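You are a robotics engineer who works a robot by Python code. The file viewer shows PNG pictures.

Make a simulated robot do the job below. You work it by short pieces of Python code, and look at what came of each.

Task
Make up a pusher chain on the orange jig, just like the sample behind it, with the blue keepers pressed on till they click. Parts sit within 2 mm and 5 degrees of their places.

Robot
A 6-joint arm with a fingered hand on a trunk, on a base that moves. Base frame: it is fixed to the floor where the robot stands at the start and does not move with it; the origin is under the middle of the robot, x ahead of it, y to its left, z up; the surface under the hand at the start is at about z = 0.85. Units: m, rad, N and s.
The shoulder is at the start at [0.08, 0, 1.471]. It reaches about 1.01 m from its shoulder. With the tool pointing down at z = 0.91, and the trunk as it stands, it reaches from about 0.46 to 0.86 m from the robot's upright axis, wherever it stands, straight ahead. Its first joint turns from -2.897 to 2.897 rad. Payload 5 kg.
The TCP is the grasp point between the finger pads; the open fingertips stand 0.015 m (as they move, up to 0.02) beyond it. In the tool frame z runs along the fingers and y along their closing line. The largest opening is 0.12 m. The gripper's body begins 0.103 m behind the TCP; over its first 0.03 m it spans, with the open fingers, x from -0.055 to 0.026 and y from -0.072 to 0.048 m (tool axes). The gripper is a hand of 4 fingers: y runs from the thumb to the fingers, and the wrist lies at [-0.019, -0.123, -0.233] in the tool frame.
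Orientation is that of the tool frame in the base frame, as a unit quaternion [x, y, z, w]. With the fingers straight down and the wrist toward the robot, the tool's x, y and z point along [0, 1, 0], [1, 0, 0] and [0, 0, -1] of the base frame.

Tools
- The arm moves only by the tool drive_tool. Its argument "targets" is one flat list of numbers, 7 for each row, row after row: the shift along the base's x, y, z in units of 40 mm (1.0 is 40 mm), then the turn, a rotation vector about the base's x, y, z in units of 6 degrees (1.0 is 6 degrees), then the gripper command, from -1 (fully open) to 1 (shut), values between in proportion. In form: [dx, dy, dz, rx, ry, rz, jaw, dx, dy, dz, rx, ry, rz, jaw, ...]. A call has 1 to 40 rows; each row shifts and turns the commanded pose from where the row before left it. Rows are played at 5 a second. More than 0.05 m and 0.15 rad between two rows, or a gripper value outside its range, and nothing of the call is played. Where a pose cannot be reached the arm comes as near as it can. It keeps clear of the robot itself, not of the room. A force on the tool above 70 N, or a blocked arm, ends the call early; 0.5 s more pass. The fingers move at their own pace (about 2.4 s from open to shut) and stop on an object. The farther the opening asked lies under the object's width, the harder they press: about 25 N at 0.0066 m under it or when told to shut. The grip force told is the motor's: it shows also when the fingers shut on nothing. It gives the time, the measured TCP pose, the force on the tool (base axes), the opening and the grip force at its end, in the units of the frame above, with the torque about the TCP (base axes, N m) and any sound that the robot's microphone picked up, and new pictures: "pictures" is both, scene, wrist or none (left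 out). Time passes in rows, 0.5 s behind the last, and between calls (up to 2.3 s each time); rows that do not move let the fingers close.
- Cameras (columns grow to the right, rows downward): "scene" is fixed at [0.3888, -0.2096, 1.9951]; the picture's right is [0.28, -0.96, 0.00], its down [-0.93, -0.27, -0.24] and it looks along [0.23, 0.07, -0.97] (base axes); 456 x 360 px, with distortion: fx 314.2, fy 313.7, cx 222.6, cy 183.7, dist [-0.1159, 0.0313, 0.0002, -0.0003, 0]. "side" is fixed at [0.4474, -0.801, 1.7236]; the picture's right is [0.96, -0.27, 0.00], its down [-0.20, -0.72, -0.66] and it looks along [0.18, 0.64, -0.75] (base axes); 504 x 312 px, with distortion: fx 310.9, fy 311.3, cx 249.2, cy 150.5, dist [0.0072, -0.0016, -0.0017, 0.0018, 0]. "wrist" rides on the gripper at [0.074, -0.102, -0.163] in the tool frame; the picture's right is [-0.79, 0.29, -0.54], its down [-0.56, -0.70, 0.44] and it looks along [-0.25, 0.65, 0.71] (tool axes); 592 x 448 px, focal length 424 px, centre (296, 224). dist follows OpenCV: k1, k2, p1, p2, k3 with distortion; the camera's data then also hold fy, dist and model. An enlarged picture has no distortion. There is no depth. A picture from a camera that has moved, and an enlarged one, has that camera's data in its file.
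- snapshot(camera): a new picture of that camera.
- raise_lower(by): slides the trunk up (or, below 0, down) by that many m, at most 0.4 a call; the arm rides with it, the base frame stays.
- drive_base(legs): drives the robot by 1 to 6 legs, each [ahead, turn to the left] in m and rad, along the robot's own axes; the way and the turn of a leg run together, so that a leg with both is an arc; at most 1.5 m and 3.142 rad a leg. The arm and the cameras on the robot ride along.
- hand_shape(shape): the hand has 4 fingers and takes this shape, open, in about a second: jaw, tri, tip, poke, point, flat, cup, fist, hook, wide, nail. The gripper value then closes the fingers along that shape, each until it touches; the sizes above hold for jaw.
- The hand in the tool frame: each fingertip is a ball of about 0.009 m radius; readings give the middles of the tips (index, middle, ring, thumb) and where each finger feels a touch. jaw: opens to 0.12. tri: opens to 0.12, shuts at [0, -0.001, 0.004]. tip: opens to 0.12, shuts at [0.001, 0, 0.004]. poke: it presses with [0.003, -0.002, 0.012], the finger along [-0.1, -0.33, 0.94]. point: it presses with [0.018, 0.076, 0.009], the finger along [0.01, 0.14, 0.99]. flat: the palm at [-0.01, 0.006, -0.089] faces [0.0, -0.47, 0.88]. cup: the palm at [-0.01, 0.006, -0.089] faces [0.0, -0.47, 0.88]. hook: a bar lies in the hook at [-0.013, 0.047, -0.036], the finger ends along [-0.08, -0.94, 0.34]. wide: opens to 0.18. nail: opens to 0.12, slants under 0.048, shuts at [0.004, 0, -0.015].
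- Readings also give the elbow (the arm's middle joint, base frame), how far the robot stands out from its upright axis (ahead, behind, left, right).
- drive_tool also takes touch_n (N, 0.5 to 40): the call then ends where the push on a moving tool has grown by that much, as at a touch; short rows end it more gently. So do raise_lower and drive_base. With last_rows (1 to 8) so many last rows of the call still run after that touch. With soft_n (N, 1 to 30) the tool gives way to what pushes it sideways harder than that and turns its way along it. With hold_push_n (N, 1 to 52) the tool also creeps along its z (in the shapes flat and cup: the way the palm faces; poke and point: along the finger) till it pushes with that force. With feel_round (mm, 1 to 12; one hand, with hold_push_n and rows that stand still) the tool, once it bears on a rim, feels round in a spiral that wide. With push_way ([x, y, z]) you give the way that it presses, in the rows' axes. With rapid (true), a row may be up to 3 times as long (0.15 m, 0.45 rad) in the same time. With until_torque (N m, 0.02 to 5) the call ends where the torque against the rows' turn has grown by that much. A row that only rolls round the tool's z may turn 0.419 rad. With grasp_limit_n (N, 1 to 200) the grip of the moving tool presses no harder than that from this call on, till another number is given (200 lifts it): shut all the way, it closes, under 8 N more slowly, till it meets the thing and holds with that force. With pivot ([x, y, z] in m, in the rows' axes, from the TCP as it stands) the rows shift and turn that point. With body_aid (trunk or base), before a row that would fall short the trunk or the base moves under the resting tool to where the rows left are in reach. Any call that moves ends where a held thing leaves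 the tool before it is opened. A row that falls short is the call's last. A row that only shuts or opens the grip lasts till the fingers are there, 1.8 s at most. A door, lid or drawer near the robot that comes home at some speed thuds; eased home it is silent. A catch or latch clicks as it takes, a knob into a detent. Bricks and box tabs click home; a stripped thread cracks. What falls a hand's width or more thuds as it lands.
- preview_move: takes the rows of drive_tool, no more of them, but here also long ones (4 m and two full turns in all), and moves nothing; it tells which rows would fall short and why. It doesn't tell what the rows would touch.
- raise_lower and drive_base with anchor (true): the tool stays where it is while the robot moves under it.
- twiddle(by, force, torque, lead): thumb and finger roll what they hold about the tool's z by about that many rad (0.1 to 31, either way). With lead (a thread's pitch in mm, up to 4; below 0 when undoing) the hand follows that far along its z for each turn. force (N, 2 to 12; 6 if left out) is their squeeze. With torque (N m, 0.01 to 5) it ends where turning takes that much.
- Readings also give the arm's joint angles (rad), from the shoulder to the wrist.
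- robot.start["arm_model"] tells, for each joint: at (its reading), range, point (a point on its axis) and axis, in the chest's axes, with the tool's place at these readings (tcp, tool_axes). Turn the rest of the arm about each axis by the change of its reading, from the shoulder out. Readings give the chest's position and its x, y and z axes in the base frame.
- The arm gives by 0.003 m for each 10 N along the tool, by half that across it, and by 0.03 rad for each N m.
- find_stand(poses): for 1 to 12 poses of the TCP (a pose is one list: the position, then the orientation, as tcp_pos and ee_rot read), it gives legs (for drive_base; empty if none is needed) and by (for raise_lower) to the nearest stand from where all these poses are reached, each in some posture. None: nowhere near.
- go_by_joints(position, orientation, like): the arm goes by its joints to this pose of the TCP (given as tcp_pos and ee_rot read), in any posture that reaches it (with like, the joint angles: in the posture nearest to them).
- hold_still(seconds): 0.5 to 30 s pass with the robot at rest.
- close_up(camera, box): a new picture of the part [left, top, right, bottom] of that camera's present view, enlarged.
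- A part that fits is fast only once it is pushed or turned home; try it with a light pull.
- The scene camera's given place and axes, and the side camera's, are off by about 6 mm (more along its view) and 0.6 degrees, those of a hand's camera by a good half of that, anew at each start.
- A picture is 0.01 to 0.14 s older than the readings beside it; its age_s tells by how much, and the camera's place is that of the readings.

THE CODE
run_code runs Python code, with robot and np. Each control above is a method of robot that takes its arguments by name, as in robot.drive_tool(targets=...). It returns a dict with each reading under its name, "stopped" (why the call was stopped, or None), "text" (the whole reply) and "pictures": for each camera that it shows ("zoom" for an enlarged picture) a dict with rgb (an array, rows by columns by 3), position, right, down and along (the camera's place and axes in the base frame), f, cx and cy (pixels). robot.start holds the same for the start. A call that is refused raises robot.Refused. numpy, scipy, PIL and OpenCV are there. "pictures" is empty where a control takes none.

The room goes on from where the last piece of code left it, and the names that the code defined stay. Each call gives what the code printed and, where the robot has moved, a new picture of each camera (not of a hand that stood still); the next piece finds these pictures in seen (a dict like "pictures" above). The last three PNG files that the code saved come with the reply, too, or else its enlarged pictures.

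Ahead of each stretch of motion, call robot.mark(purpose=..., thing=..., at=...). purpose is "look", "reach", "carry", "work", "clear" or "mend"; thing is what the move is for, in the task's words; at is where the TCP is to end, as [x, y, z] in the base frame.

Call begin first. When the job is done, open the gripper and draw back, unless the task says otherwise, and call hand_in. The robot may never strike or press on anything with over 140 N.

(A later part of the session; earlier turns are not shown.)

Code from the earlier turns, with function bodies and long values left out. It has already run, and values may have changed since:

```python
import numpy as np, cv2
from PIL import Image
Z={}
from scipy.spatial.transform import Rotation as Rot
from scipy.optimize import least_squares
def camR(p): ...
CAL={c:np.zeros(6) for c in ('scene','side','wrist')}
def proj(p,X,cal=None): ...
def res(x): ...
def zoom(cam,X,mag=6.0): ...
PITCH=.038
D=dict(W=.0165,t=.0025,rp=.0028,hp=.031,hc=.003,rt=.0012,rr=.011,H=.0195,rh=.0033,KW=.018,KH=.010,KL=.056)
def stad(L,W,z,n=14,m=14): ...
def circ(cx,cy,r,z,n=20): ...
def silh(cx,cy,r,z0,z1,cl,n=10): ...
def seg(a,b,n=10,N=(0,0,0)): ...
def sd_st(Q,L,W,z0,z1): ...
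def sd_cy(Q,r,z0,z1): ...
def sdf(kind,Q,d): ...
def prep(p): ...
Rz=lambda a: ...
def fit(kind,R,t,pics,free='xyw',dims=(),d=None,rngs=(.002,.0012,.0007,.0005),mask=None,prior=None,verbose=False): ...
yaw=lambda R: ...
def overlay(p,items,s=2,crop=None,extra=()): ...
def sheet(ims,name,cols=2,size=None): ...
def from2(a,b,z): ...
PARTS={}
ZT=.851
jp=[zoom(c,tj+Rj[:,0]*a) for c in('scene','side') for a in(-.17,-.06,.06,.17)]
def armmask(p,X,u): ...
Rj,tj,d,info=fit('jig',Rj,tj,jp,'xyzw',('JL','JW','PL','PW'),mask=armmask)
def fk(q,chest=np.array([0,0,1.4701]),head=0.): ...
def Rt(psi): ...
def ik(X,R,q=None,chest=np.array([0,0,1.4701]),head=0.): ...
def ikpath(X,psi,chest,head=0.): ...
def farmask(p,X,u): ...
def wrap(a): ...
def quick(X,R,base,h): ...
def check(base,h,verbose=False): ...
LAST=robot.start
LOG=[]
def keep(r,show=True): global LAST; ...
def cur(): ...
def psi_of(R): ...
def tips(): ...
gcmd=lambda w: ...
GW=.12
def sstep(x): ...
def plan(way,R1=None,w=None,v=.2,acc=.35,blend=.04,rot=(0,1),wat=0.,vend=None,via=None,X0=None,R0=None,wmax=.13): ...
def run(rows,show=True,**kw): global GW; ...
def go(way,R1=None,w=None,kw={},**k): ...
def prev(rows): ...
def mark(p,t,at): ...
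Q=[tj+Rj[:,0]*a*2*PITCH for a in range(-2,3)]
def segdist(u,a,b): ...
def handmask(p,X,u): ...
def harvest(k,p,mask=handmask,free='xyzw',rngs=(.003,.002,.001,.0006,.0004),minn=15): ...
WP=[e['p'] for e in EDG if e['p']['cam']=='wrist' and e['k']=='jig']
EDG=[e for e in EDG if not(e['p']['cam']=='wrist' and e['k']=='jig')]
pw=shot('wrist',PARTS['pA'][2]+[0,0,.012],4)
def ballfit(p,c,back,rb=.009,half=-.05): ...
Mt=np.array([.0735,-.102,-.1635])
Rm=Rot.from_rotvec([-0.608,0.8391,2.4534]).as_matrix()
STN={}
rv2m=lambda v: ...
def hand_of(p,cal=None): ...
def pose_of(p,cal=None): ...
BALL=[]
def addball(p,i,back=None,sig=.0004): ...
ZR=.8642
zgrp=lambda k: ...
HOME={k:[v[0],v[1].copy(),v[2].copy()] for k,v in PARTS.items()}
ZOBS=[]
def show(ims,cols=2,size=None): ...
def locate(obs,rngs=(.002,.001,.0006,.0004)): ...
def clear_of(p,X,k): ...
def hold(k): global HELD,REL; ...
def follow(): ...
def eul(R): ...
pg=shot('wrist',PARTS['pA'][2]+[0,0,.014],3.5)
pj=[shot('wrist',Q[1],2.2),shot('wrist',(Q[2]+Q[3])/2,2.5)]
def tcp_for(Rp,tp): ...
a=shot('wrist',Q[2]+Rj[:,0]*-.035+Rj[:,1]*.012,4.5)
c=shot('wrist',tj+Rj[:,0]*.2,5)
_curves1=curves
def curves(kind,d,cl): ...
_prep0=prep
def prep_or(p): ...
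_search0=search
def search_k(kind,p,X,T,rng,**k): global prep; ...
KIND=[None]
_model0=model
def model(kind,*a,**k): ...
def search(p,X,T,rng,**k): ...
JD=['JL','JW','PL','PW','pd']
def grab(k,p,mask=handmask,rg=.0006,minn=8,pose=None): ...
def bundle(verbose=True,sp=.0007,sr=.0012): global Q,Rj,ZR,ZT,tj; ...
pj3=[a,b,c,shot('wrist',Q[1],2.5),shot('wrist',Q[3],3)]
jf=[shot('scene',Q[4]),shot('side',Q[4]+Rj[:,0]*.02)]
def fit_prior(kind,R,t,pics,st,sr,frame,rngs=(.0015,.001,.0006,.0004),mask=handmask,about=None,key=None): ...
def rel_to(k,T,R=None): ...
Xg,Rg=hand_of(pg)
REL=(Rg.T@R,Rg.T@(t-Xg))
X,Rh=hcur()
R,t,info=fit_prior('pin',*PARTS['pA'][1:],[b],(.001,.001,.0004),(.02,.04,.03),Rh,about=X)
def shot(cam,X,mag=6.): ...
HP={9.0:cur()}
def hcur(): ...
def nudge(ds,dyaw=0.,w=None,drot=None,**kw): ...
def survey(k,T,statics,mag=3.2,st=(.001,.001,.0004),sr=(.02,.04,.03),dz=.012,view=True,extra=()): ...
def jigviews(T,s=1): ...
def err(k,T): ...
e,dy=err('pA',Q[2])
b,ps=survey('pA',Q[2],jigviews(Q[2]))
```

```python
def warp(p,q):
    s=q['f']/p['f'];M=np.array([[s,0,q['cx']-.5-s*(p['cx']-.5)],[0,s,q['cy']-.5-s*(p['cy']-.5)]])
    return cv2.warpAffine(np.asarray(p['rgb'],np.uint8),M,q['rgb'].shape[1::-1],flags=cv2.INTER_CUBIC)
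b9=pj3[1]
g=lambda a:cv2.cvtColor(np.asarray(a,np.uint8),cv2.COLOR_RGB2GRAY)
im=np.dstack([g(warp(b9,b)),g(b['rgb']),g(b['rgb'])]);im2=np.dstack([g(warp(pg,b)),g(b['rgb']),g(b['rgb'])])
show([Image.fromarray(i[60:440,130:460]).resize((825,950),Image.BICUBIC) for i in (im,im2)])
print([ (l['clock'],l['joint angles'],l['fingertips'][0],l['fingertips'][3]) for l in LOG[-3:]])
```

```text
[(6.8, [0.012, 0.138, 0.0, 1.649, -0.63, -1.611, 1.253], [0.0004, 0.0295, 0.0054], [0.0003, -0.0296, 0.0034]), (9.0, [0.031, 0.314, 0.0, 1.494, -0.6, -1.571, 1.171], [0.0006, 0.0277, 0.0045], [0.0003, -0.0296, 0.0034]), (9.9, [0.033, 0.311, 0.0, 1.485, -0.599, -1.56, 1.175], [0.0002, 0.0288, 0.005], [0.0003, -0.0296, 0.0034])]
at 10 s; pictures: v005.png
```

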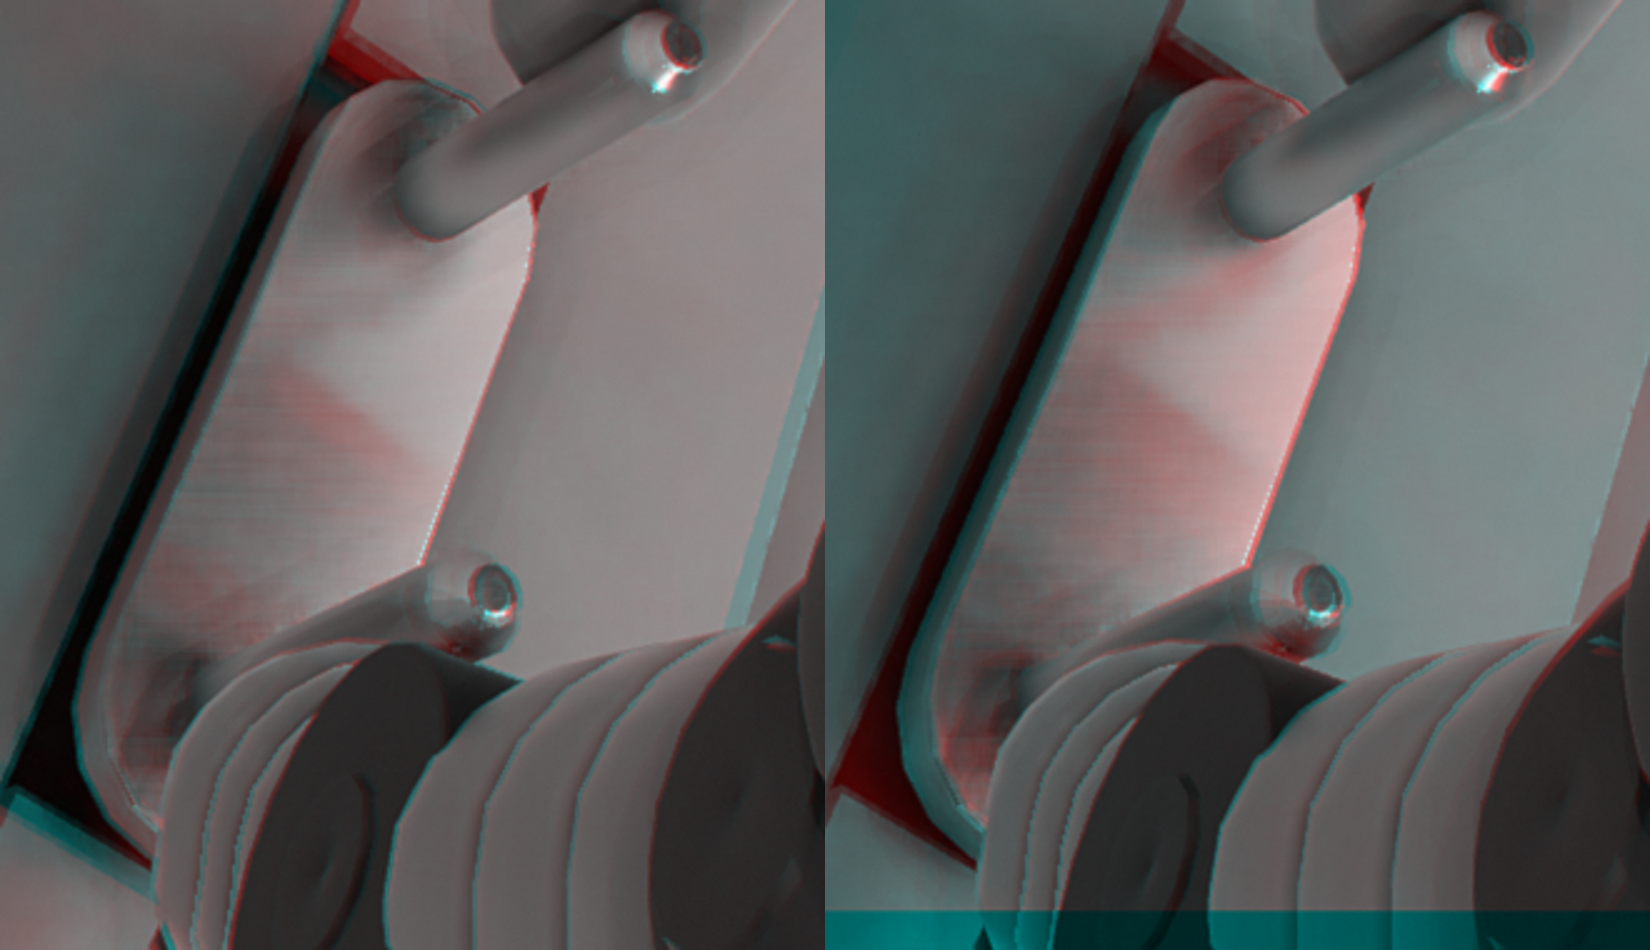

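```python
R,t=HOME['pA'][1:]
R,t,info=fit_prior('pin',R,t,[pg],(.002,.002,.0001),(.01,.01,.05),np.eye(3))
Xg,Rg=hand_of(pg);REL=(Rg.T@R,Rg.T@(t-Xg));follow();X,Rh=hcur()
R,t,info=fit_prior('pin',*PARTS['pA'][1:],[b],(.0005,.0003,.0001),(.006,.04,.02),Rh,about=X);print(info)
PARTS['pA'][1:]=R,t;hold('pA');print(rel_to('pA',Q[2]))
e,dy=err('pA',Q[2]);print(e,dy)
nudge([[e[0],e[1],0],[0,0,-.001],[0,0,-.0015],[0,0,-.0015],[0,0,-.001],[0,0,-.001]],dy,touch_n=3)
b,ps=survey('pA',Q[2],jigviews(Q[2]),st=(.0006,.0005,.0002),sr=(.01,.04,.02))
```

```text
{'dt': array([ 0.37, -0.2 ,  0.01]), 'dr': array([ 0.06, -0.1 ,  0.38]), 'n': [90], 'inl': 0.81}
off mm (along, across, up) [-1.06 -0.07  1.2 ] yaw -0.13 roll/pitch [-0.27  0.42]
[ 0.0004 -0.001  -0.0012] 0.12665941950142212
t=11.8 [ 0.6357 -0.1291  0.8963] psi -72.98 tilt [0.34 0.05] F [-0.9, -0.3, 0.9] M [-0.02, -0.02, -0.01] w 0.0397 gf 5.7 stop: stopped in row 6: the force on the tool changed by as much as was asked; the commanded pose now lies on the row's line, as far along as the tool got ['touch: [[-0.0002, 0.0211, 0.0043], -, -, [0.0021, -0.0233, 0.0023]]', "joints allow a turn about the tool's z of: [1.396, -3.142]", "stopped in row 6: the force on the tool changed by as much as was asked; the commanded pose now lies on the row's line, as far along as the tool got"]
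hand (array([ 0.41,  0.82,  0.27, -0.69, -0.52,  1.75]), 223, 0.92) part {'dt': array([-0.64, -0.08, -0.09]), 'dr': array([-0.93,  3.26,  0.54]), 'n': [96], 'inl': 0.68}
pA off mm (along, across, up) [ 0.96  1.12 -1.58] yaw -0.70 roll/pitch [ 3.03 -0.51]
at 12 s; pictures: scene, wrist, side, v006.png
```

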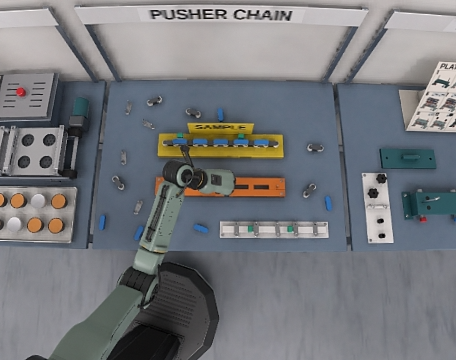

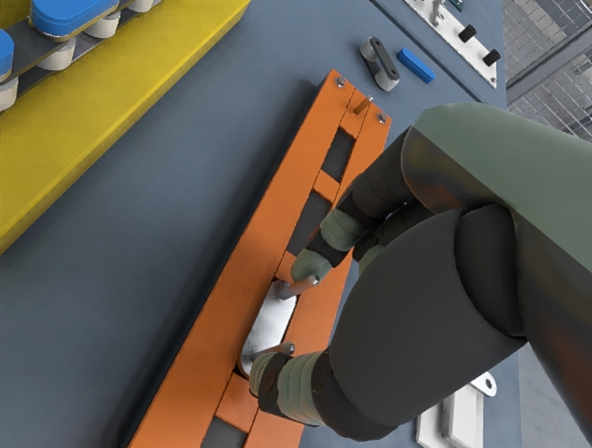

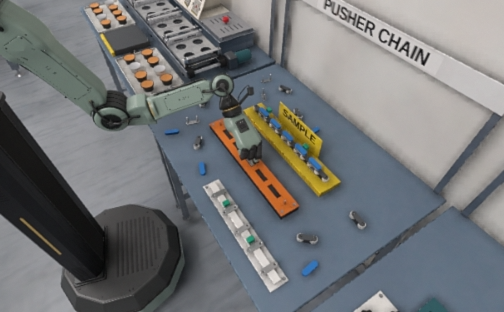

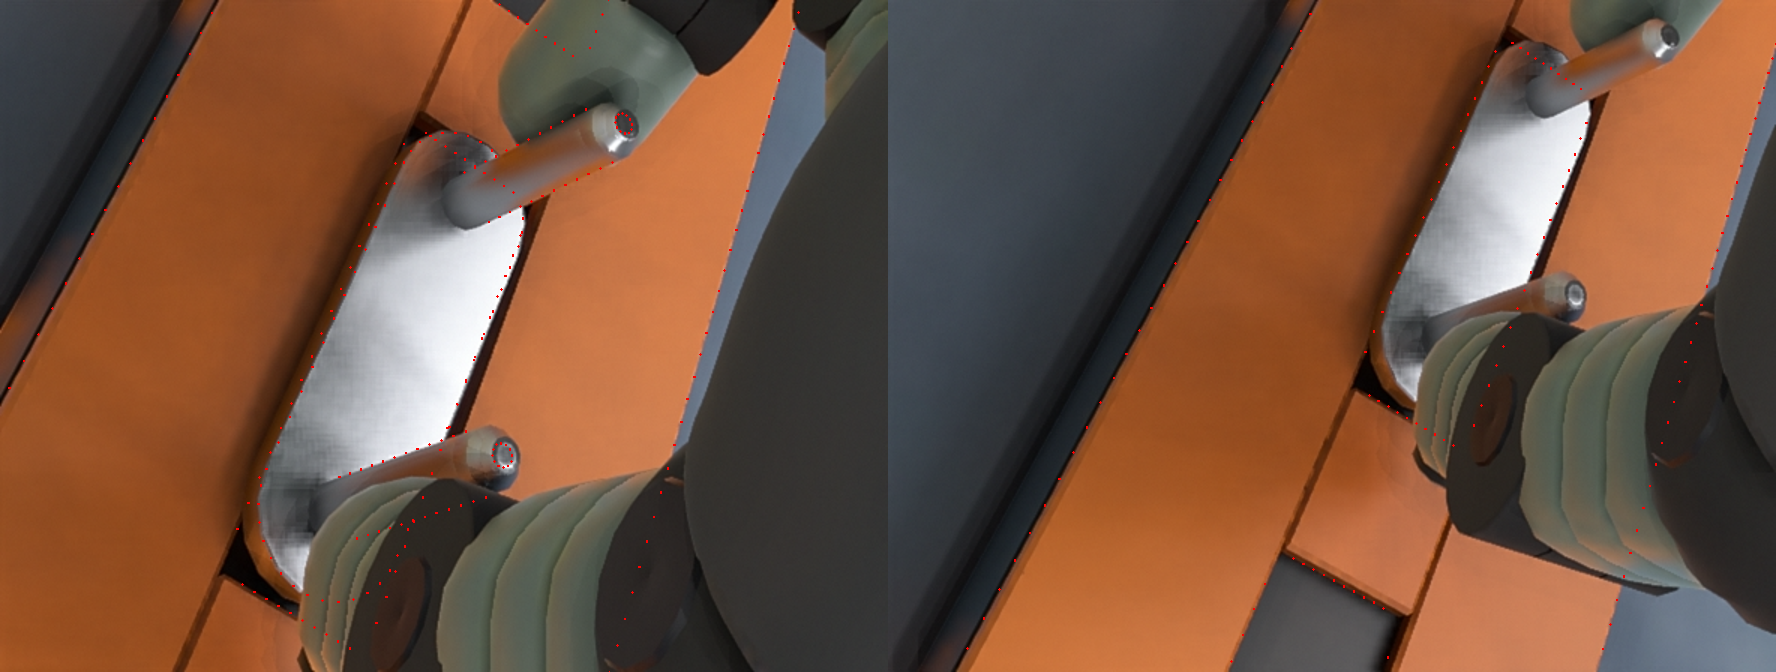

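```python
for ck in (9.0,9.9,11.8):
    X,R=HP[ck];s=STN[ck];l=[l for l in LOG if l['clock']==ck][-1]
    print(ck,'true',np.round((X+s[:3]-Q[2])@Rj*1e3,2),np.round(np.degrees(Rot.from_matrix(rv2m(s[3:])@R@Rt(-73).T).as_rotvec())@Rj,2),'read',np.round((np.array(l['tcp_pos'])-Q[2])@Rj*1e3,2),l['joint angles'])
ps_=shot('side',PARTS['pA'][2]);b2=shot('wrist',PARTS['pA'][2]+Rj[:,0]*.02+[0,0,.008],6);b3=shot('wrist',PARTS['pA'][2]-Rj[:,0]*.018+[0,0,.008],6)
X,Rh=hcur()
R,t,info=fit_prior(*PARTS['pA'],[b,b2,b3,ps_],(.002,.002,.002),(.05,.1,.05),Rh,about=X,rngs=(.0008,.0005,.0003));print(info)
PARTS['pA'][1:]=R,t;print(rel_to('pA',Q[2]))
show([overlay(p,[PARTS['pA']],1.5) for p in (b2,b3)]+[overlay(ps_,[PARTS['pA']],5,(t,.04))])
```

```text
9.0 true [-0.11 -0.55 30.35] [ 0.15  0.34 -0.16] read [ 0.12 -0.66 31.75] [0.031, 0.314, 0.0, 1.494, -0.6, -1.571, 1.171]
9.9 true [ 0.1  -1.4  25.93] [0.05 0.32 0.15] read [ 1.75 -0.41 26.05] [0.033, 0.311, 0.0, 1.485, -0.599, -1.56, 1.175]
11.8 true [ 1.75 -1.   22.96] [0.08 0.26 0.14] read [ 3.05 -2.04 22.65] [0.035, 0.312, 0.0, 1.475, -0.599, -1.552, 1.178]
{'dt': array([-0.01, -0.03,  0.  ]), 'dr': array([-0.24,  0.03, -0.01]), 'n': [92, 59, 42, 11], 'inl': 0.8}
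off mm (along, across, up) [ 1.03  1.12 -1.59] yaw -0.69 roll/pitch [ 3.07 -0.75]
at 12 s; pictures: v007.png
```

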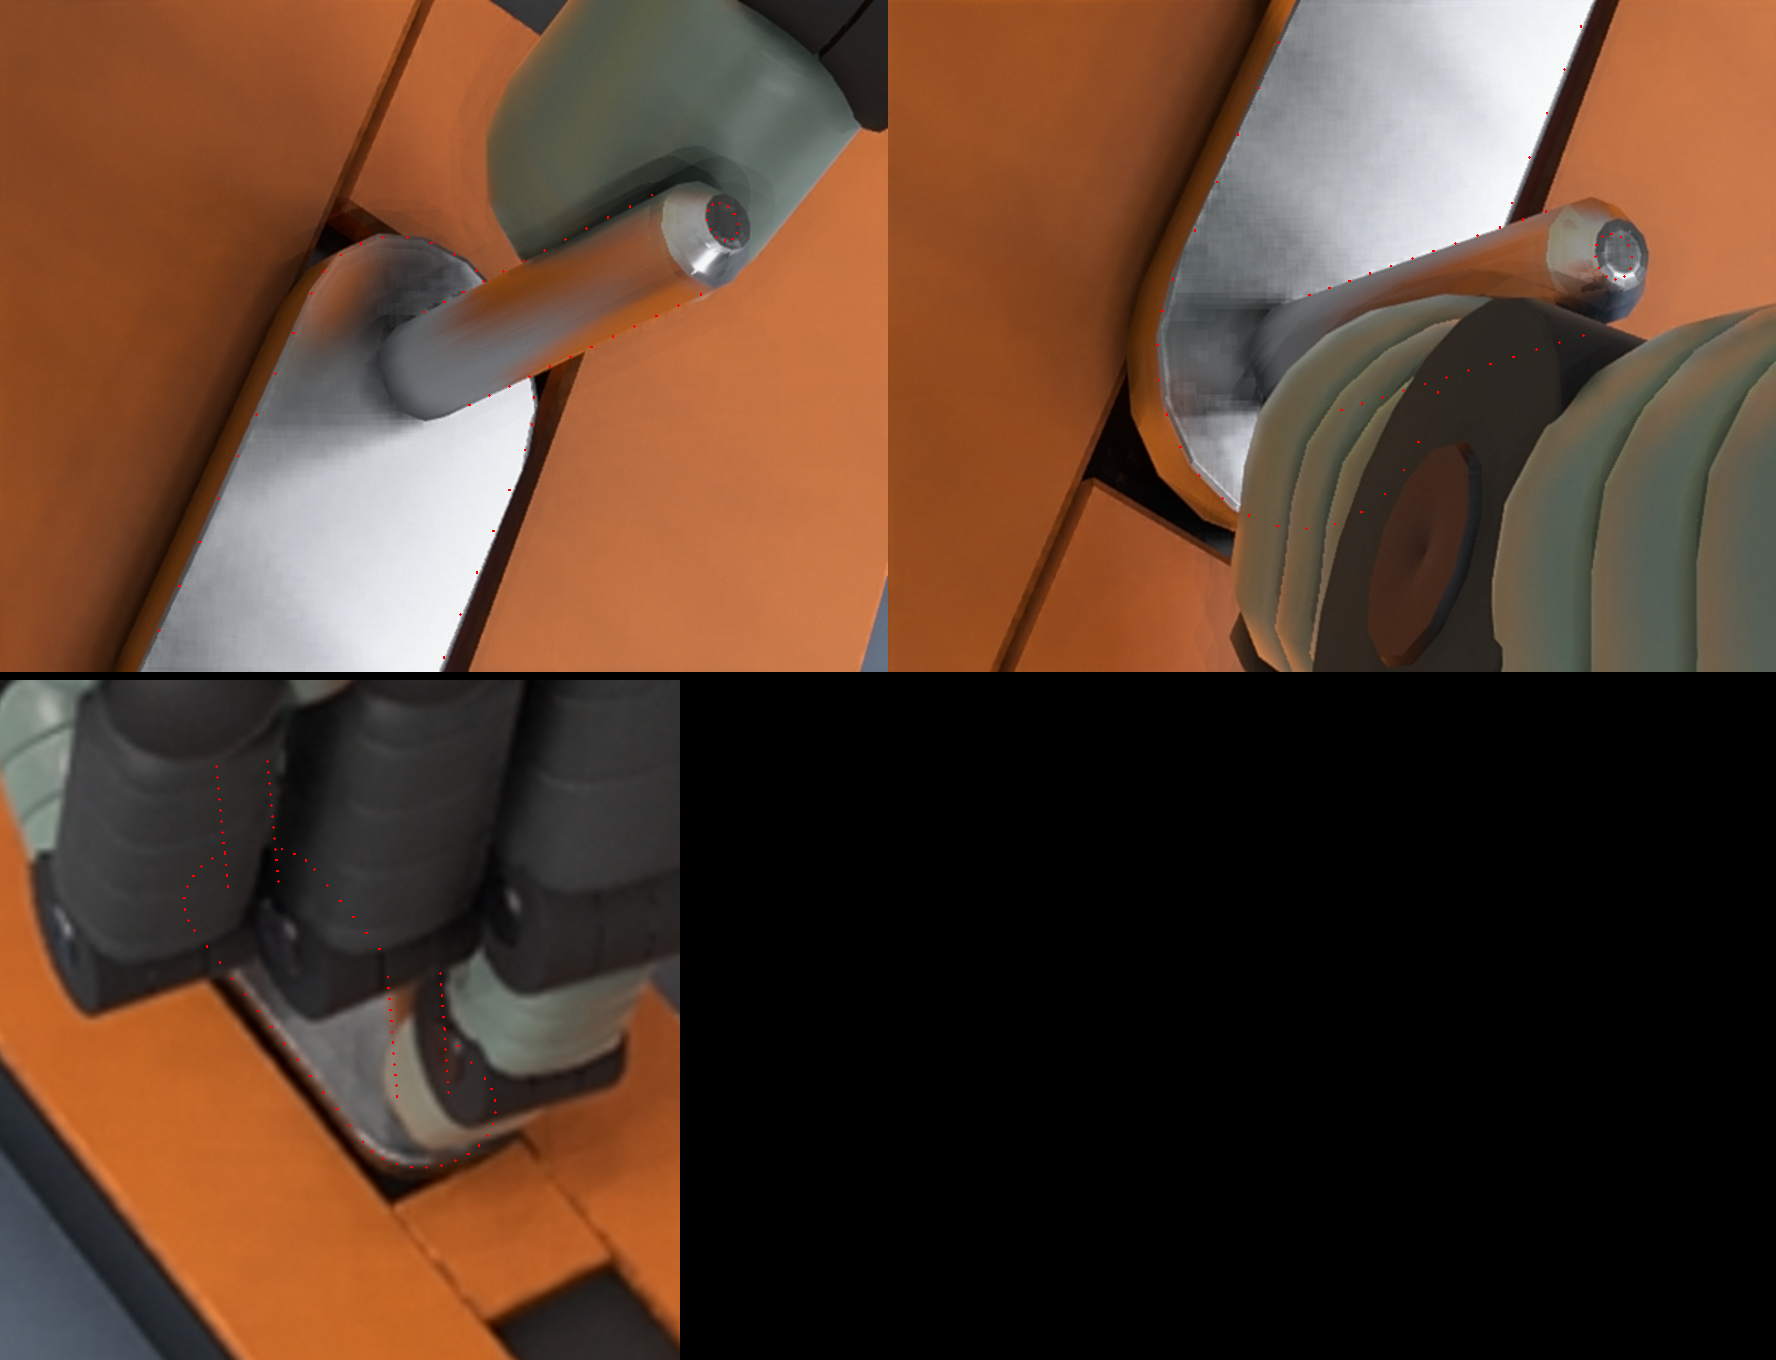

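```python
e=Rj@[-.0003,-.0016,0]
nudge([e/2,e/2,[0,0,-.001],[0,0,-.001],[0,0,-.001],[0,0,-.001],[0,0,-.001]],touch_n=4)
b,ps=survey('pA',Q[2],jigviews(Q[2]),st=(.001,.001,.001),sr=(.02,.06,.02))
X,R=hcur();print(np.round((X-Q[2])@Rj*1e3,2))
```

```text
t=13.8 [ 0.6353 -0.1284  0.8935] psi -72.86 tilt [0.34 0.05] F [-0.3, -0.4, 0.7] M [0.0, 0.01, 0.01] w 0.0388 gf 5.7 stop: stopped in row 7: the force on the tool changed by as much as was asked; the commanded pose now lies on the row's line, as far along as the tool got ['touch: [[-0.0001, 0.021, 0.0051], -, -, [0.0002, -0.0231, 0.0031]]', "joints allow a turn about the tool's z of: [1.396, -3.316]", "stopped in row 7: the force on the tool changed by as much as was asked; the commanded pose now lies on the row's line, as far along as the tool got"]
hand (array([-0.44,  0.14,  0.68, -0.8 , -0.27,  0.73]), 219, 0.89) part {'dt': array([-0.83,  0.96,  1.57]), 'dr': array([-1.53,  5.5 ,  0.04]), 'n': [83], 'inl': 0.76}
pA off mm (along, across, up) [ 2.62  1.   -5.18] yaw -0.87 roll/pitch [ 8.6  -1.87]
[ 1.85 -2.67 20.63]
at 14 s; pictures: scene, wrist, side, v008.png
```

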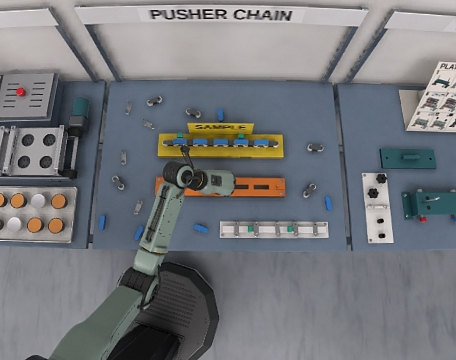

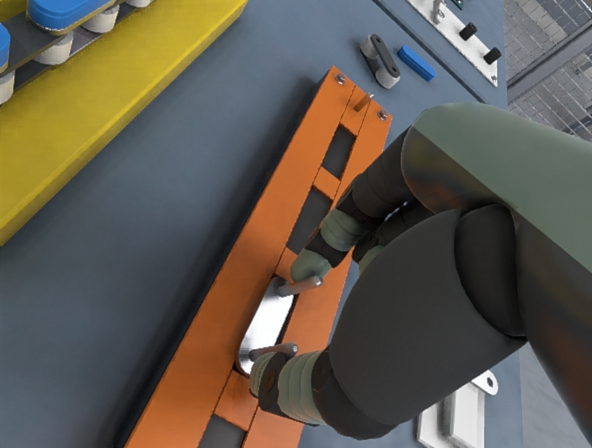

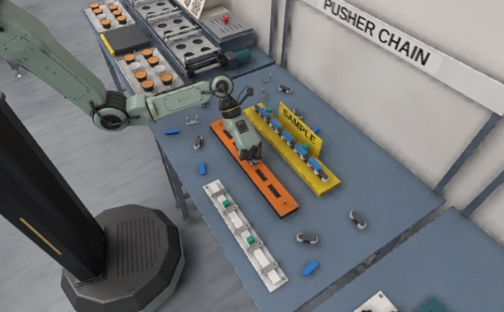

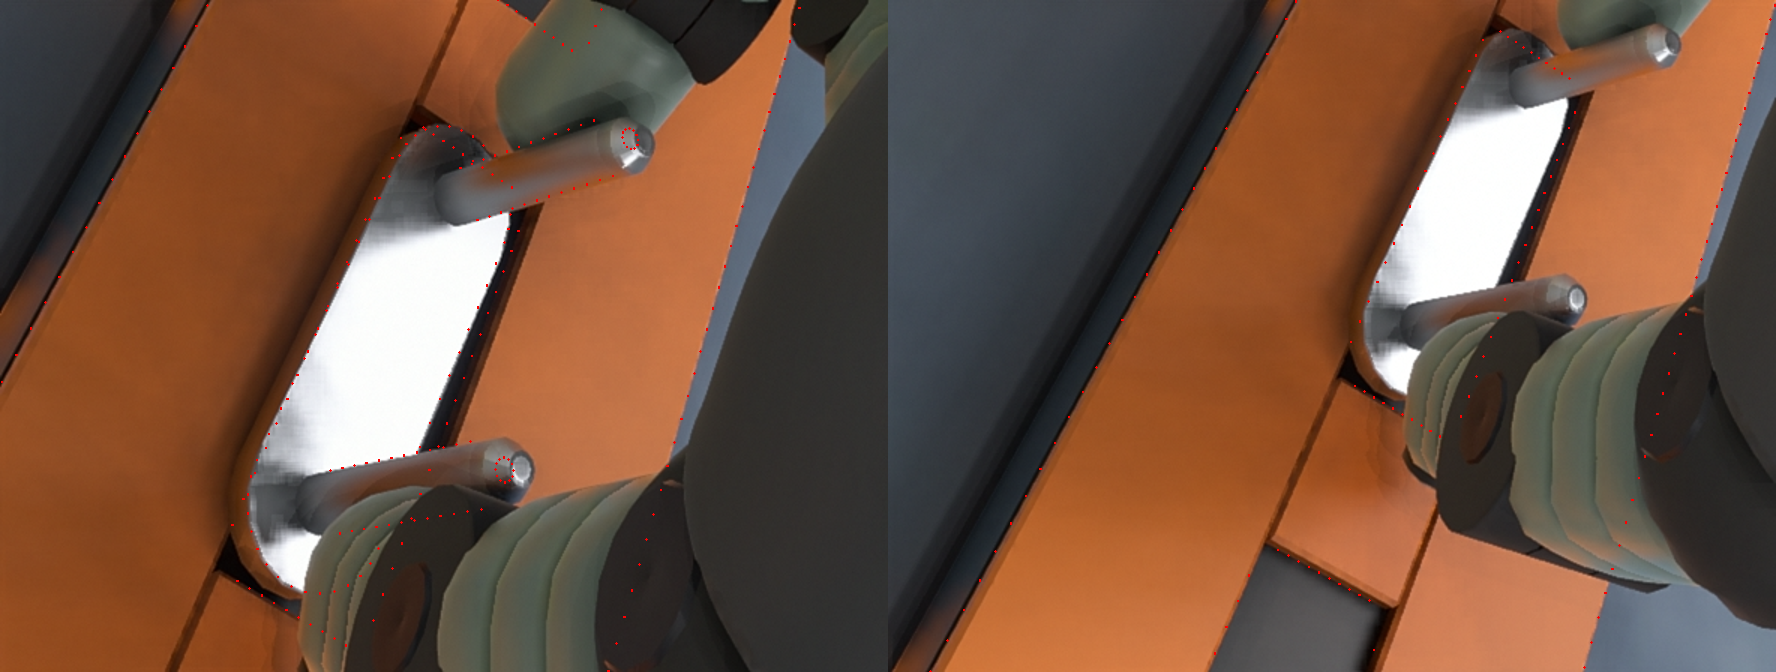

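```python
b2=shot('wrist',Q[2]+Rj[:,0]*.02+[0,0,.012],5);b3=shot('wrist',Q[2]-Rj[:,0]*.018+[0,0,.012],5);ps_=shot('side',Q[2])
X,Rh=hcur();best=[]
for roll in (10,12,14):
  for z in (-.0005,-.002):
    R=Rj@rv2m([np.radians(roll),0,0]);t=Q[2]+Rj@[0.0005,.002,z]
    R,t,info=fit_prior('pin',R,t,[b,b2,b3,ps_],(.002,.002,.002),(.05,.1,.05),Rh,rngs=(.002,.001,.0005,.0003));PARTS['pA'][1:]=R,t
    print(info['inl'],rel_to('pA',Q[2]));best.append((info['inl'],R,t))
_,R,t=max(best,key=lambda a:a[0]);PARTS['pA'][1:]=R,t
show([overlay(p,[PARTS['pA']],1.5) for p in (b2,b3)]+[overlay(ps_,[PARTS['pA']],5,(t,.04))])
print(Rh.T@(t+R[:,2]*.02-X),LAST['fingertips'])
```

```text
0.85 off mm (along, across, up) [ 1.12  2.21 -2.33] yaw -1.62 roll/pitch [11.22 -0.26]
0.86 off mm (along, across, up) [ 1.13  2.21 -2.35] yaw -1.61 roll/pitch [11.21 -0.27]
0.84 off mm (along, across, up) [ 1.11  2.22 -2.31] yaw -1.63 roll/pitch [11.22 -0.26]
0.85 off mm (along, across, up) [ 1.13  2.21 -2.35] yaw -1.62 roll/pitch [11.23 -0.27]
0.85 off mm (along, across, up) [ 1.11  2.22 -2.3 ] yaw -1.64 roll/pitch [11.23 -0.26]
0.86 off mm (along, across, up) [ 1.13  2.21 -2.35] yaw -1.61 roll/pitch [11.22 -0.27]
[ 0.001  -0.0009  0.0034] [[-0.0003, 0.0282, 0.005], [-0.0107, -0.0038, -0.07], [-0.0327, -0.0049, -0.0784], [0.0, -0.0299, 0.0038]]
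at 14 s; pictures: v009.png
```

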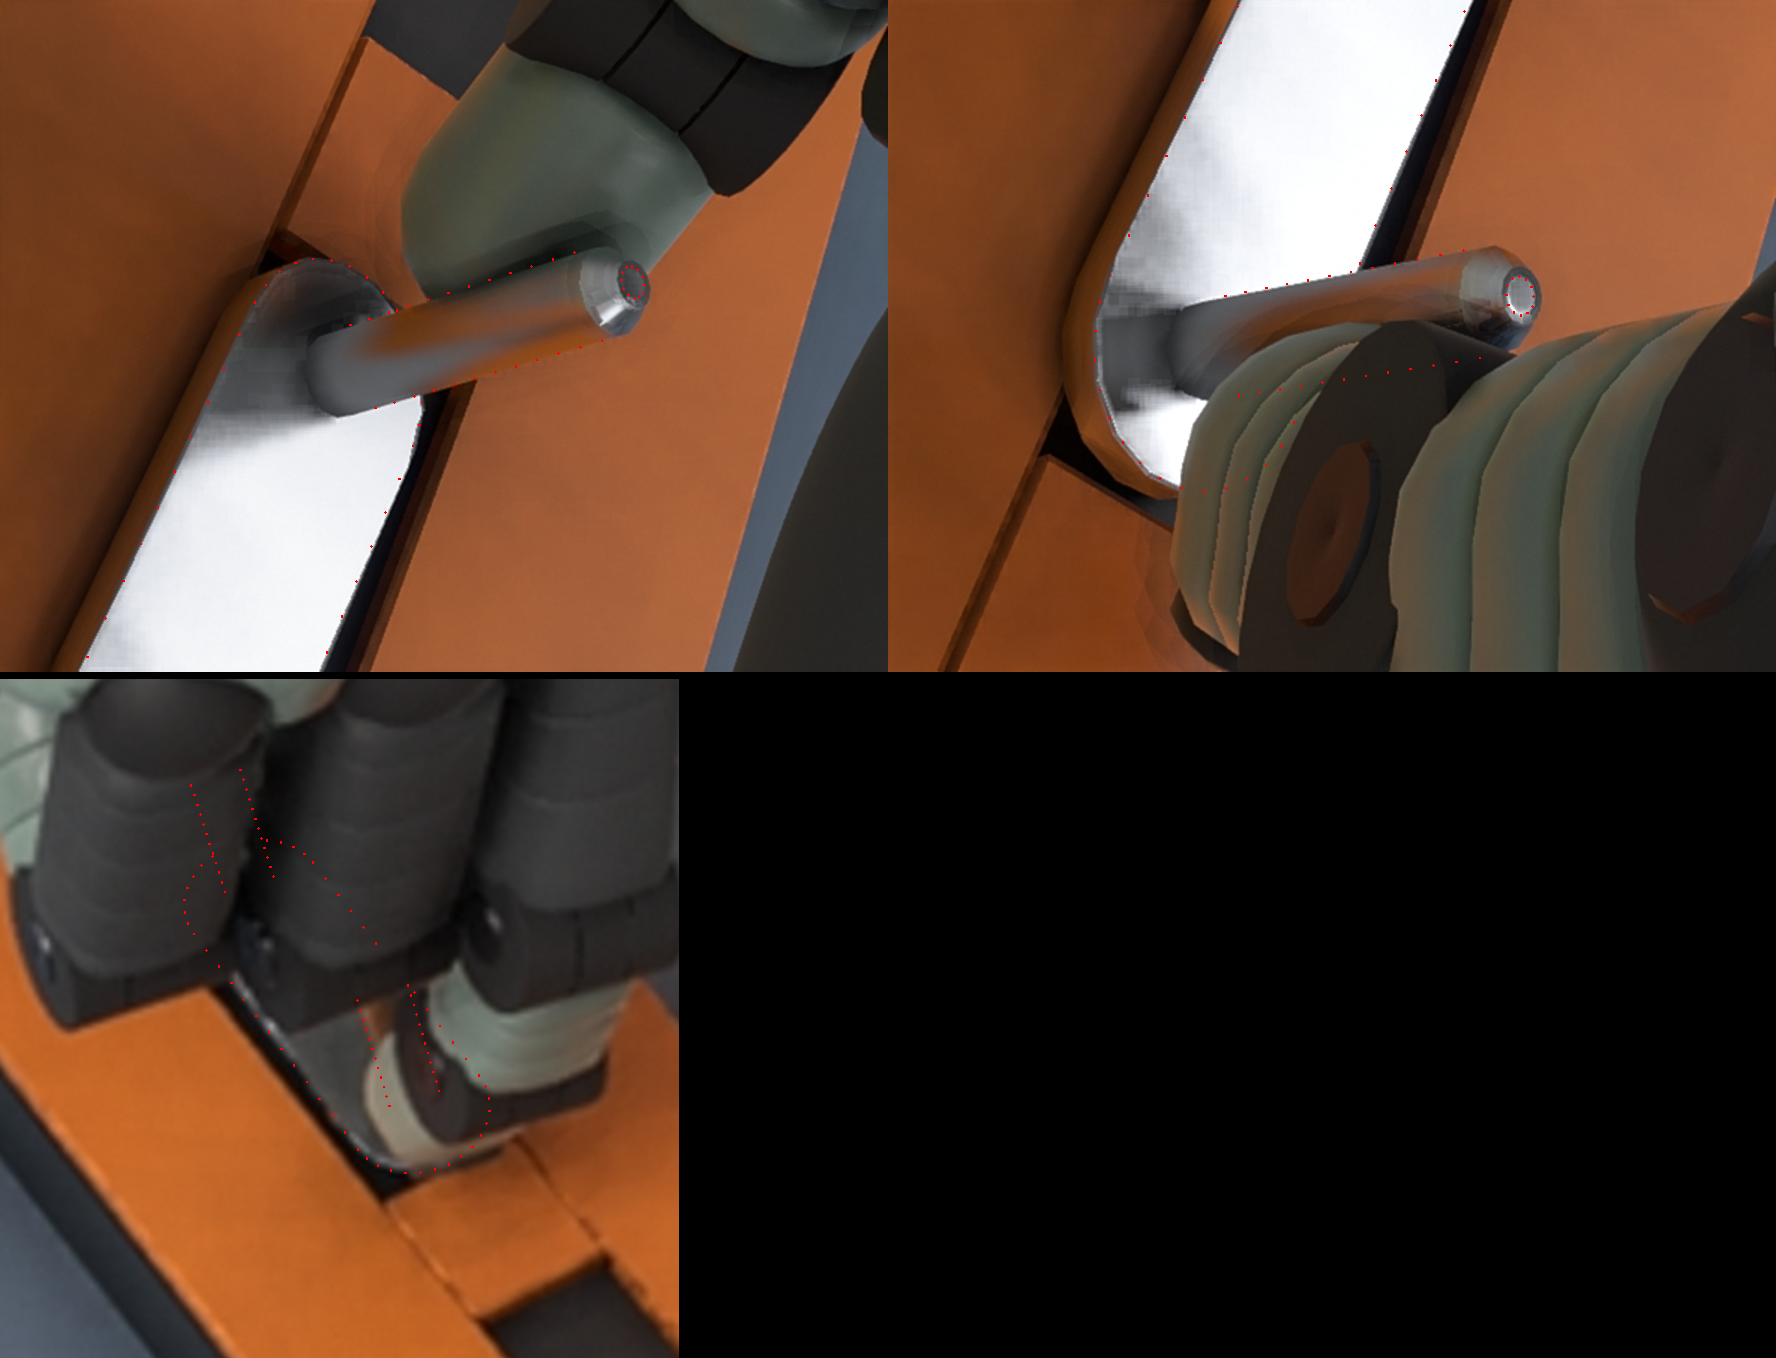

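```python
hold('pA');mark('mend','pin link',Q[2]+[0,0,.021])
e=Rj@[-.0003,-.0032,0]
nudge([[0,0,.001],e/2,e/2],1.2)
b,ps=survey('pA',Q[2],jigviews(Q[2]),st=(.001,.001,.0004),sr=(.02,.06,.02))
X,R=hcur();print(np.round((X-Q[2])@Rj*1e3,2))
```

```text
t=14.9 [ 0.6324 -0.1273  0.8948] psi -71.58 tilt [0.23 0.04] F [0.1, 0.1, -0.9] M [-0.02, 0.05, -0.02] w 0.0409 gf 5.8 stop: None ['touch: [[0.0006, 0.0217, 0.0053], -, -, [0.0019, -0.0215, 0.0033]]', "joints allow a turn about the tool's z of: [1.571, -3.316]"]
hand (array([-0.4 ,  0.38,  0.59,  0.44,  0.33,  0.58]), 239, 0.91) part {'dt': array([ 0.39,  0.23, -0.08]), 'dr': array([ 0.36, -0.68,  0.52]), 'n': [92], 'inl': 0.74}
pA off mm (along, across, up) [ 0.1  -0.18 -1.44] yaw -0.79 roll/pitch [10.5   0.05]
[ 0.79 -5.16 21.52]
at 15 s; pictures: scene, wrist, side, v010.png
```

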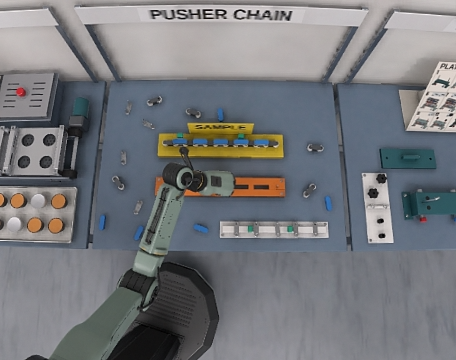

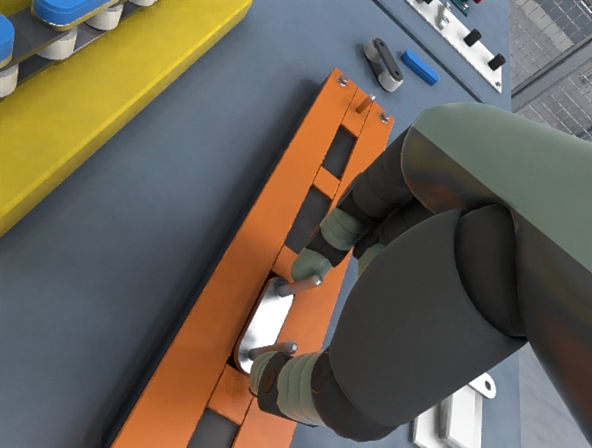

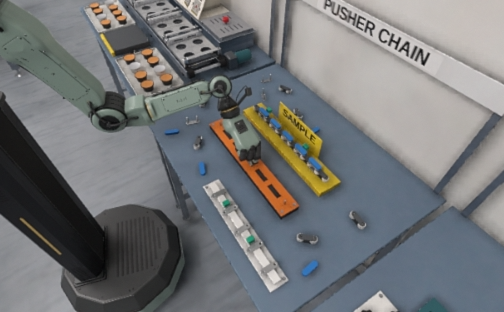

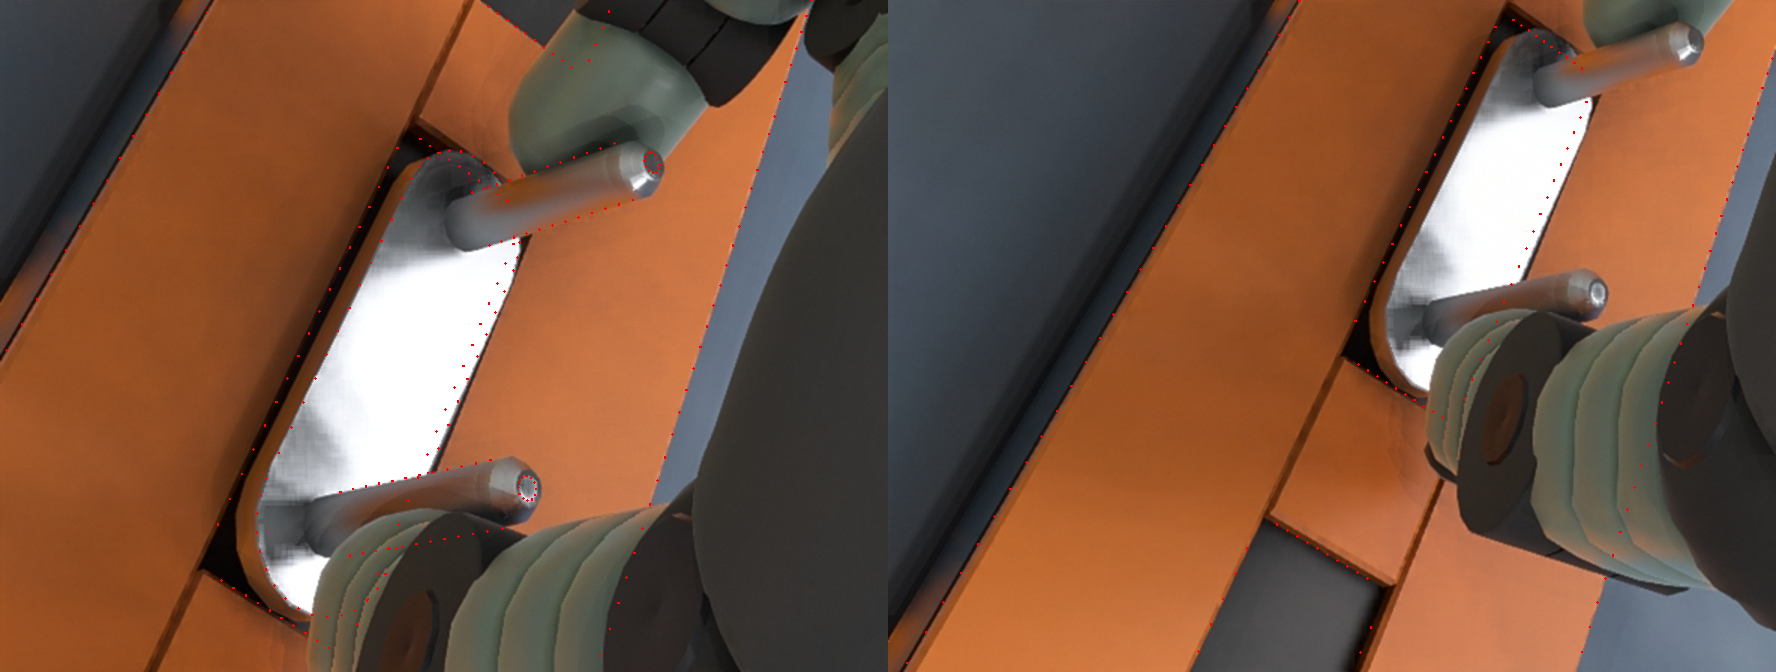

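```python
e=Rj@[.0002,-.0007,-.0007]
nudge([e],.4)
nudge([[0,0,0]],w=.056)
HELD=None
ps=[(shot('wrist',X,m),kk) for kk,X,m in jigviews(Q[2])];b=shot('wrist',Q[2]+[0,0,.01],3.2)
PARTS['pA'][1:]=Rj.copy(),Q[2]-[0,0,.003]
print(locate(ps+[(b,'jig')]))
R,t,info=fit_prior(*PARTS['pA'],[b],(.002,.002,.002),(.1,.05,.05),Rj,rngs=(.002,.001,.0005,.0003),key='pA');PARTS['pA'][1:]=R,t;print(info,rel_to('pA',Q[2]))
show([overlay(b,[PARTS['pA'],PARTS['jig']],1.5),overlay(shot('side',Q[2]),[],5,(t,.04))])
```

```text
t=15.6 [ 0.6321 -0.1291  0.8947] psi -71.11 tilt [ 0.36 -0.06] F [1.4, 0.8, 0.2] M [-0.03, 0.01, 0.02] w 0.0396 gf 5.4 stop: None ['touch: [[0.0004, 0.0216, 0.0051], -, -, [0.0017, -0.0219, 0.0031]]', "joints allow a turn about the tool's z of: [1.571, -3.316]"]
t=17.3 [ 0.6318 -0.1291  0.8942] psi -71.11 tilt [0.34 0.06] F [-0.6, -0.4, 0.3] M [-0.01, -0.02, -0.03] w 0.0563 gf 0.1 stop: None ['mean force: [0.31, -0.07, 0.05]', "joints allow a turn about the tool's z of: [1.571, -3.316]"]
(array([-0.71,  0.82, -0.16,  0.03,  0.13,  1.15]), 272, 0.81)
{'dt': array([-1.05,  0.9 ,  1.15]), 'dr': array([-0.02,  0.11, -0.18]), 'n': [106], 'inl': 0.83} off mm (along, across, up) [-1.05  0.9  -1.85] yaw -0.18 roll/pitch [-0.02  0.11]
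at 17 s; pictures: scene, wrist, side, v011.png
```

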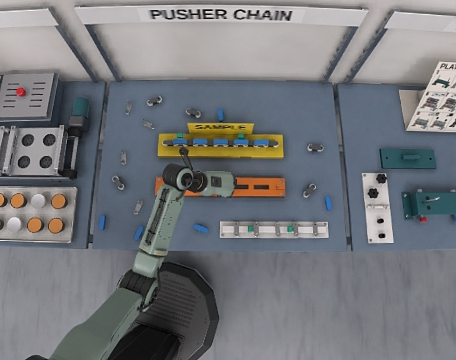

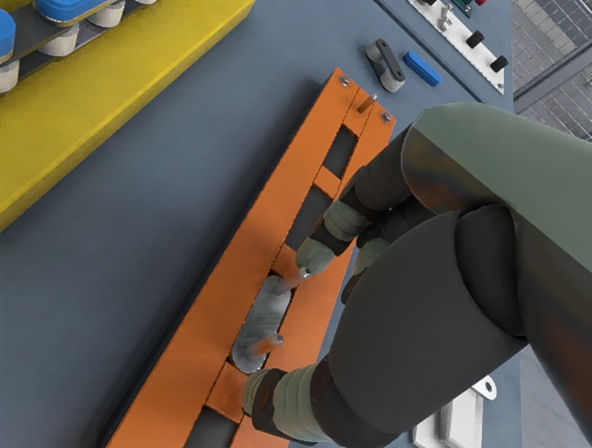

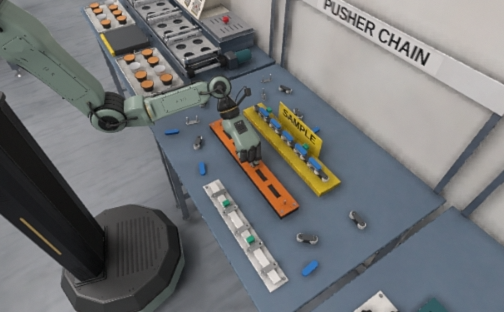

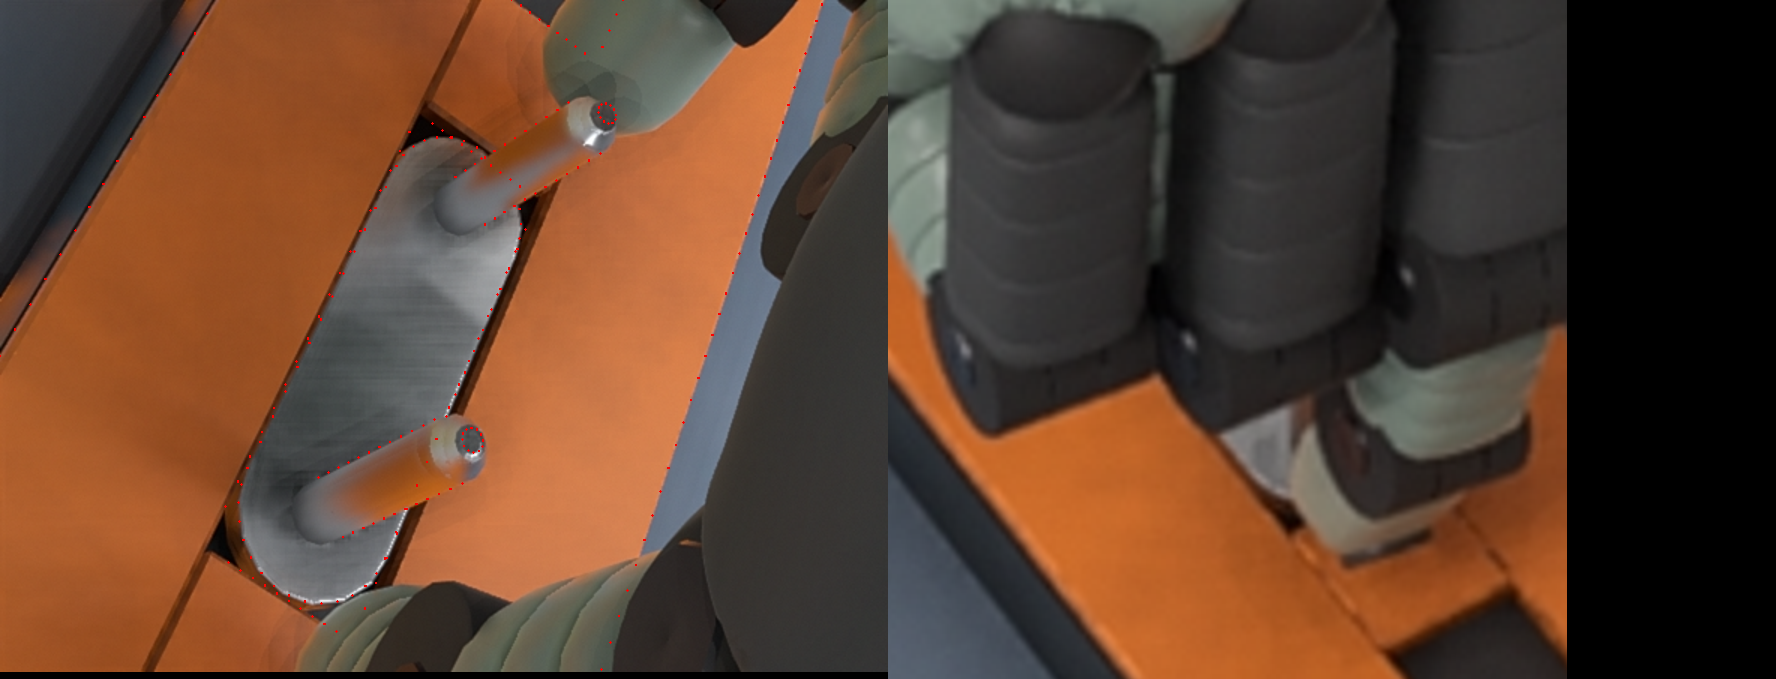

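```python
PARTS['sA']=['pin',Rj.copy(),Q[2]+Rj@[-.00035,.0004,-.003]];HOME['sA']=[x if isinstance(x,str) else x.copy() for x in PARTS['sA']]
PARTS['pA'][2]=np.array([0,0,-1.]);seatA=(b,ps)
def reach_pin(k,psi,zt=.955,w=.058,lean=0.,stop=0.,**kw):
    kind,R,t=PARTS[k];Rg=Rt(psi)@rv2m([0,np.radians(lean),0]);G=t+[0,0,.020+stop]-Rg@[.0004,-.0004,.004]
    X,_=cur();mark('reach','pin link',G)
    rows=plan([np.r_[X[:2],zt],np.r_[G[:2],zt],G],Rg,w,rot=(.1,.85),vend=(.02,.06),**kw);prev(rows)
    return run(rows)
reach_pin('pB',yaw(PARTS['pB'][1]))
t=PARTS['pB'][2];pB0=shot('wrist',t+[0,0,.012],3.2);pj=[shot('wrist',tj-Rj[:,0]*.2,3),shot('wrist',Q[1],3)]
fs=[shot('scene',Q[2]),shot('side',Q[2])]
show([overlay(pB0,[PARTS['pB']],1.5),overlay(pj[0],[PARTS['jig']],1.5)]+[overlay(p,[PARTS['sA'],PARTS['jig']],5,(Q[2],.04)) for p in fs])
```

```text
16 rows; every row is in reach
fingertips at the last pose, as now bent (base frame): [[0.514, 0.141, 0.87], [0.471, 0.133, 0.931], [0.467, 0.111, 0.941], [0.439, 0.146, 0.872]]
t=20.9 [0.4757 0.144  0.8744] psi -3.56 tilt [-0.01 -0.32] F [0.1, -0.6, -0.4] M [0.02, 0.0, -0.01] w 0.0576 gf 0.1 stop: None ["joints allow a turn about the tool's z of: [1.222, -2.269]"]
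at 21 s; pictures: scene, wrist, side, v012.png
```

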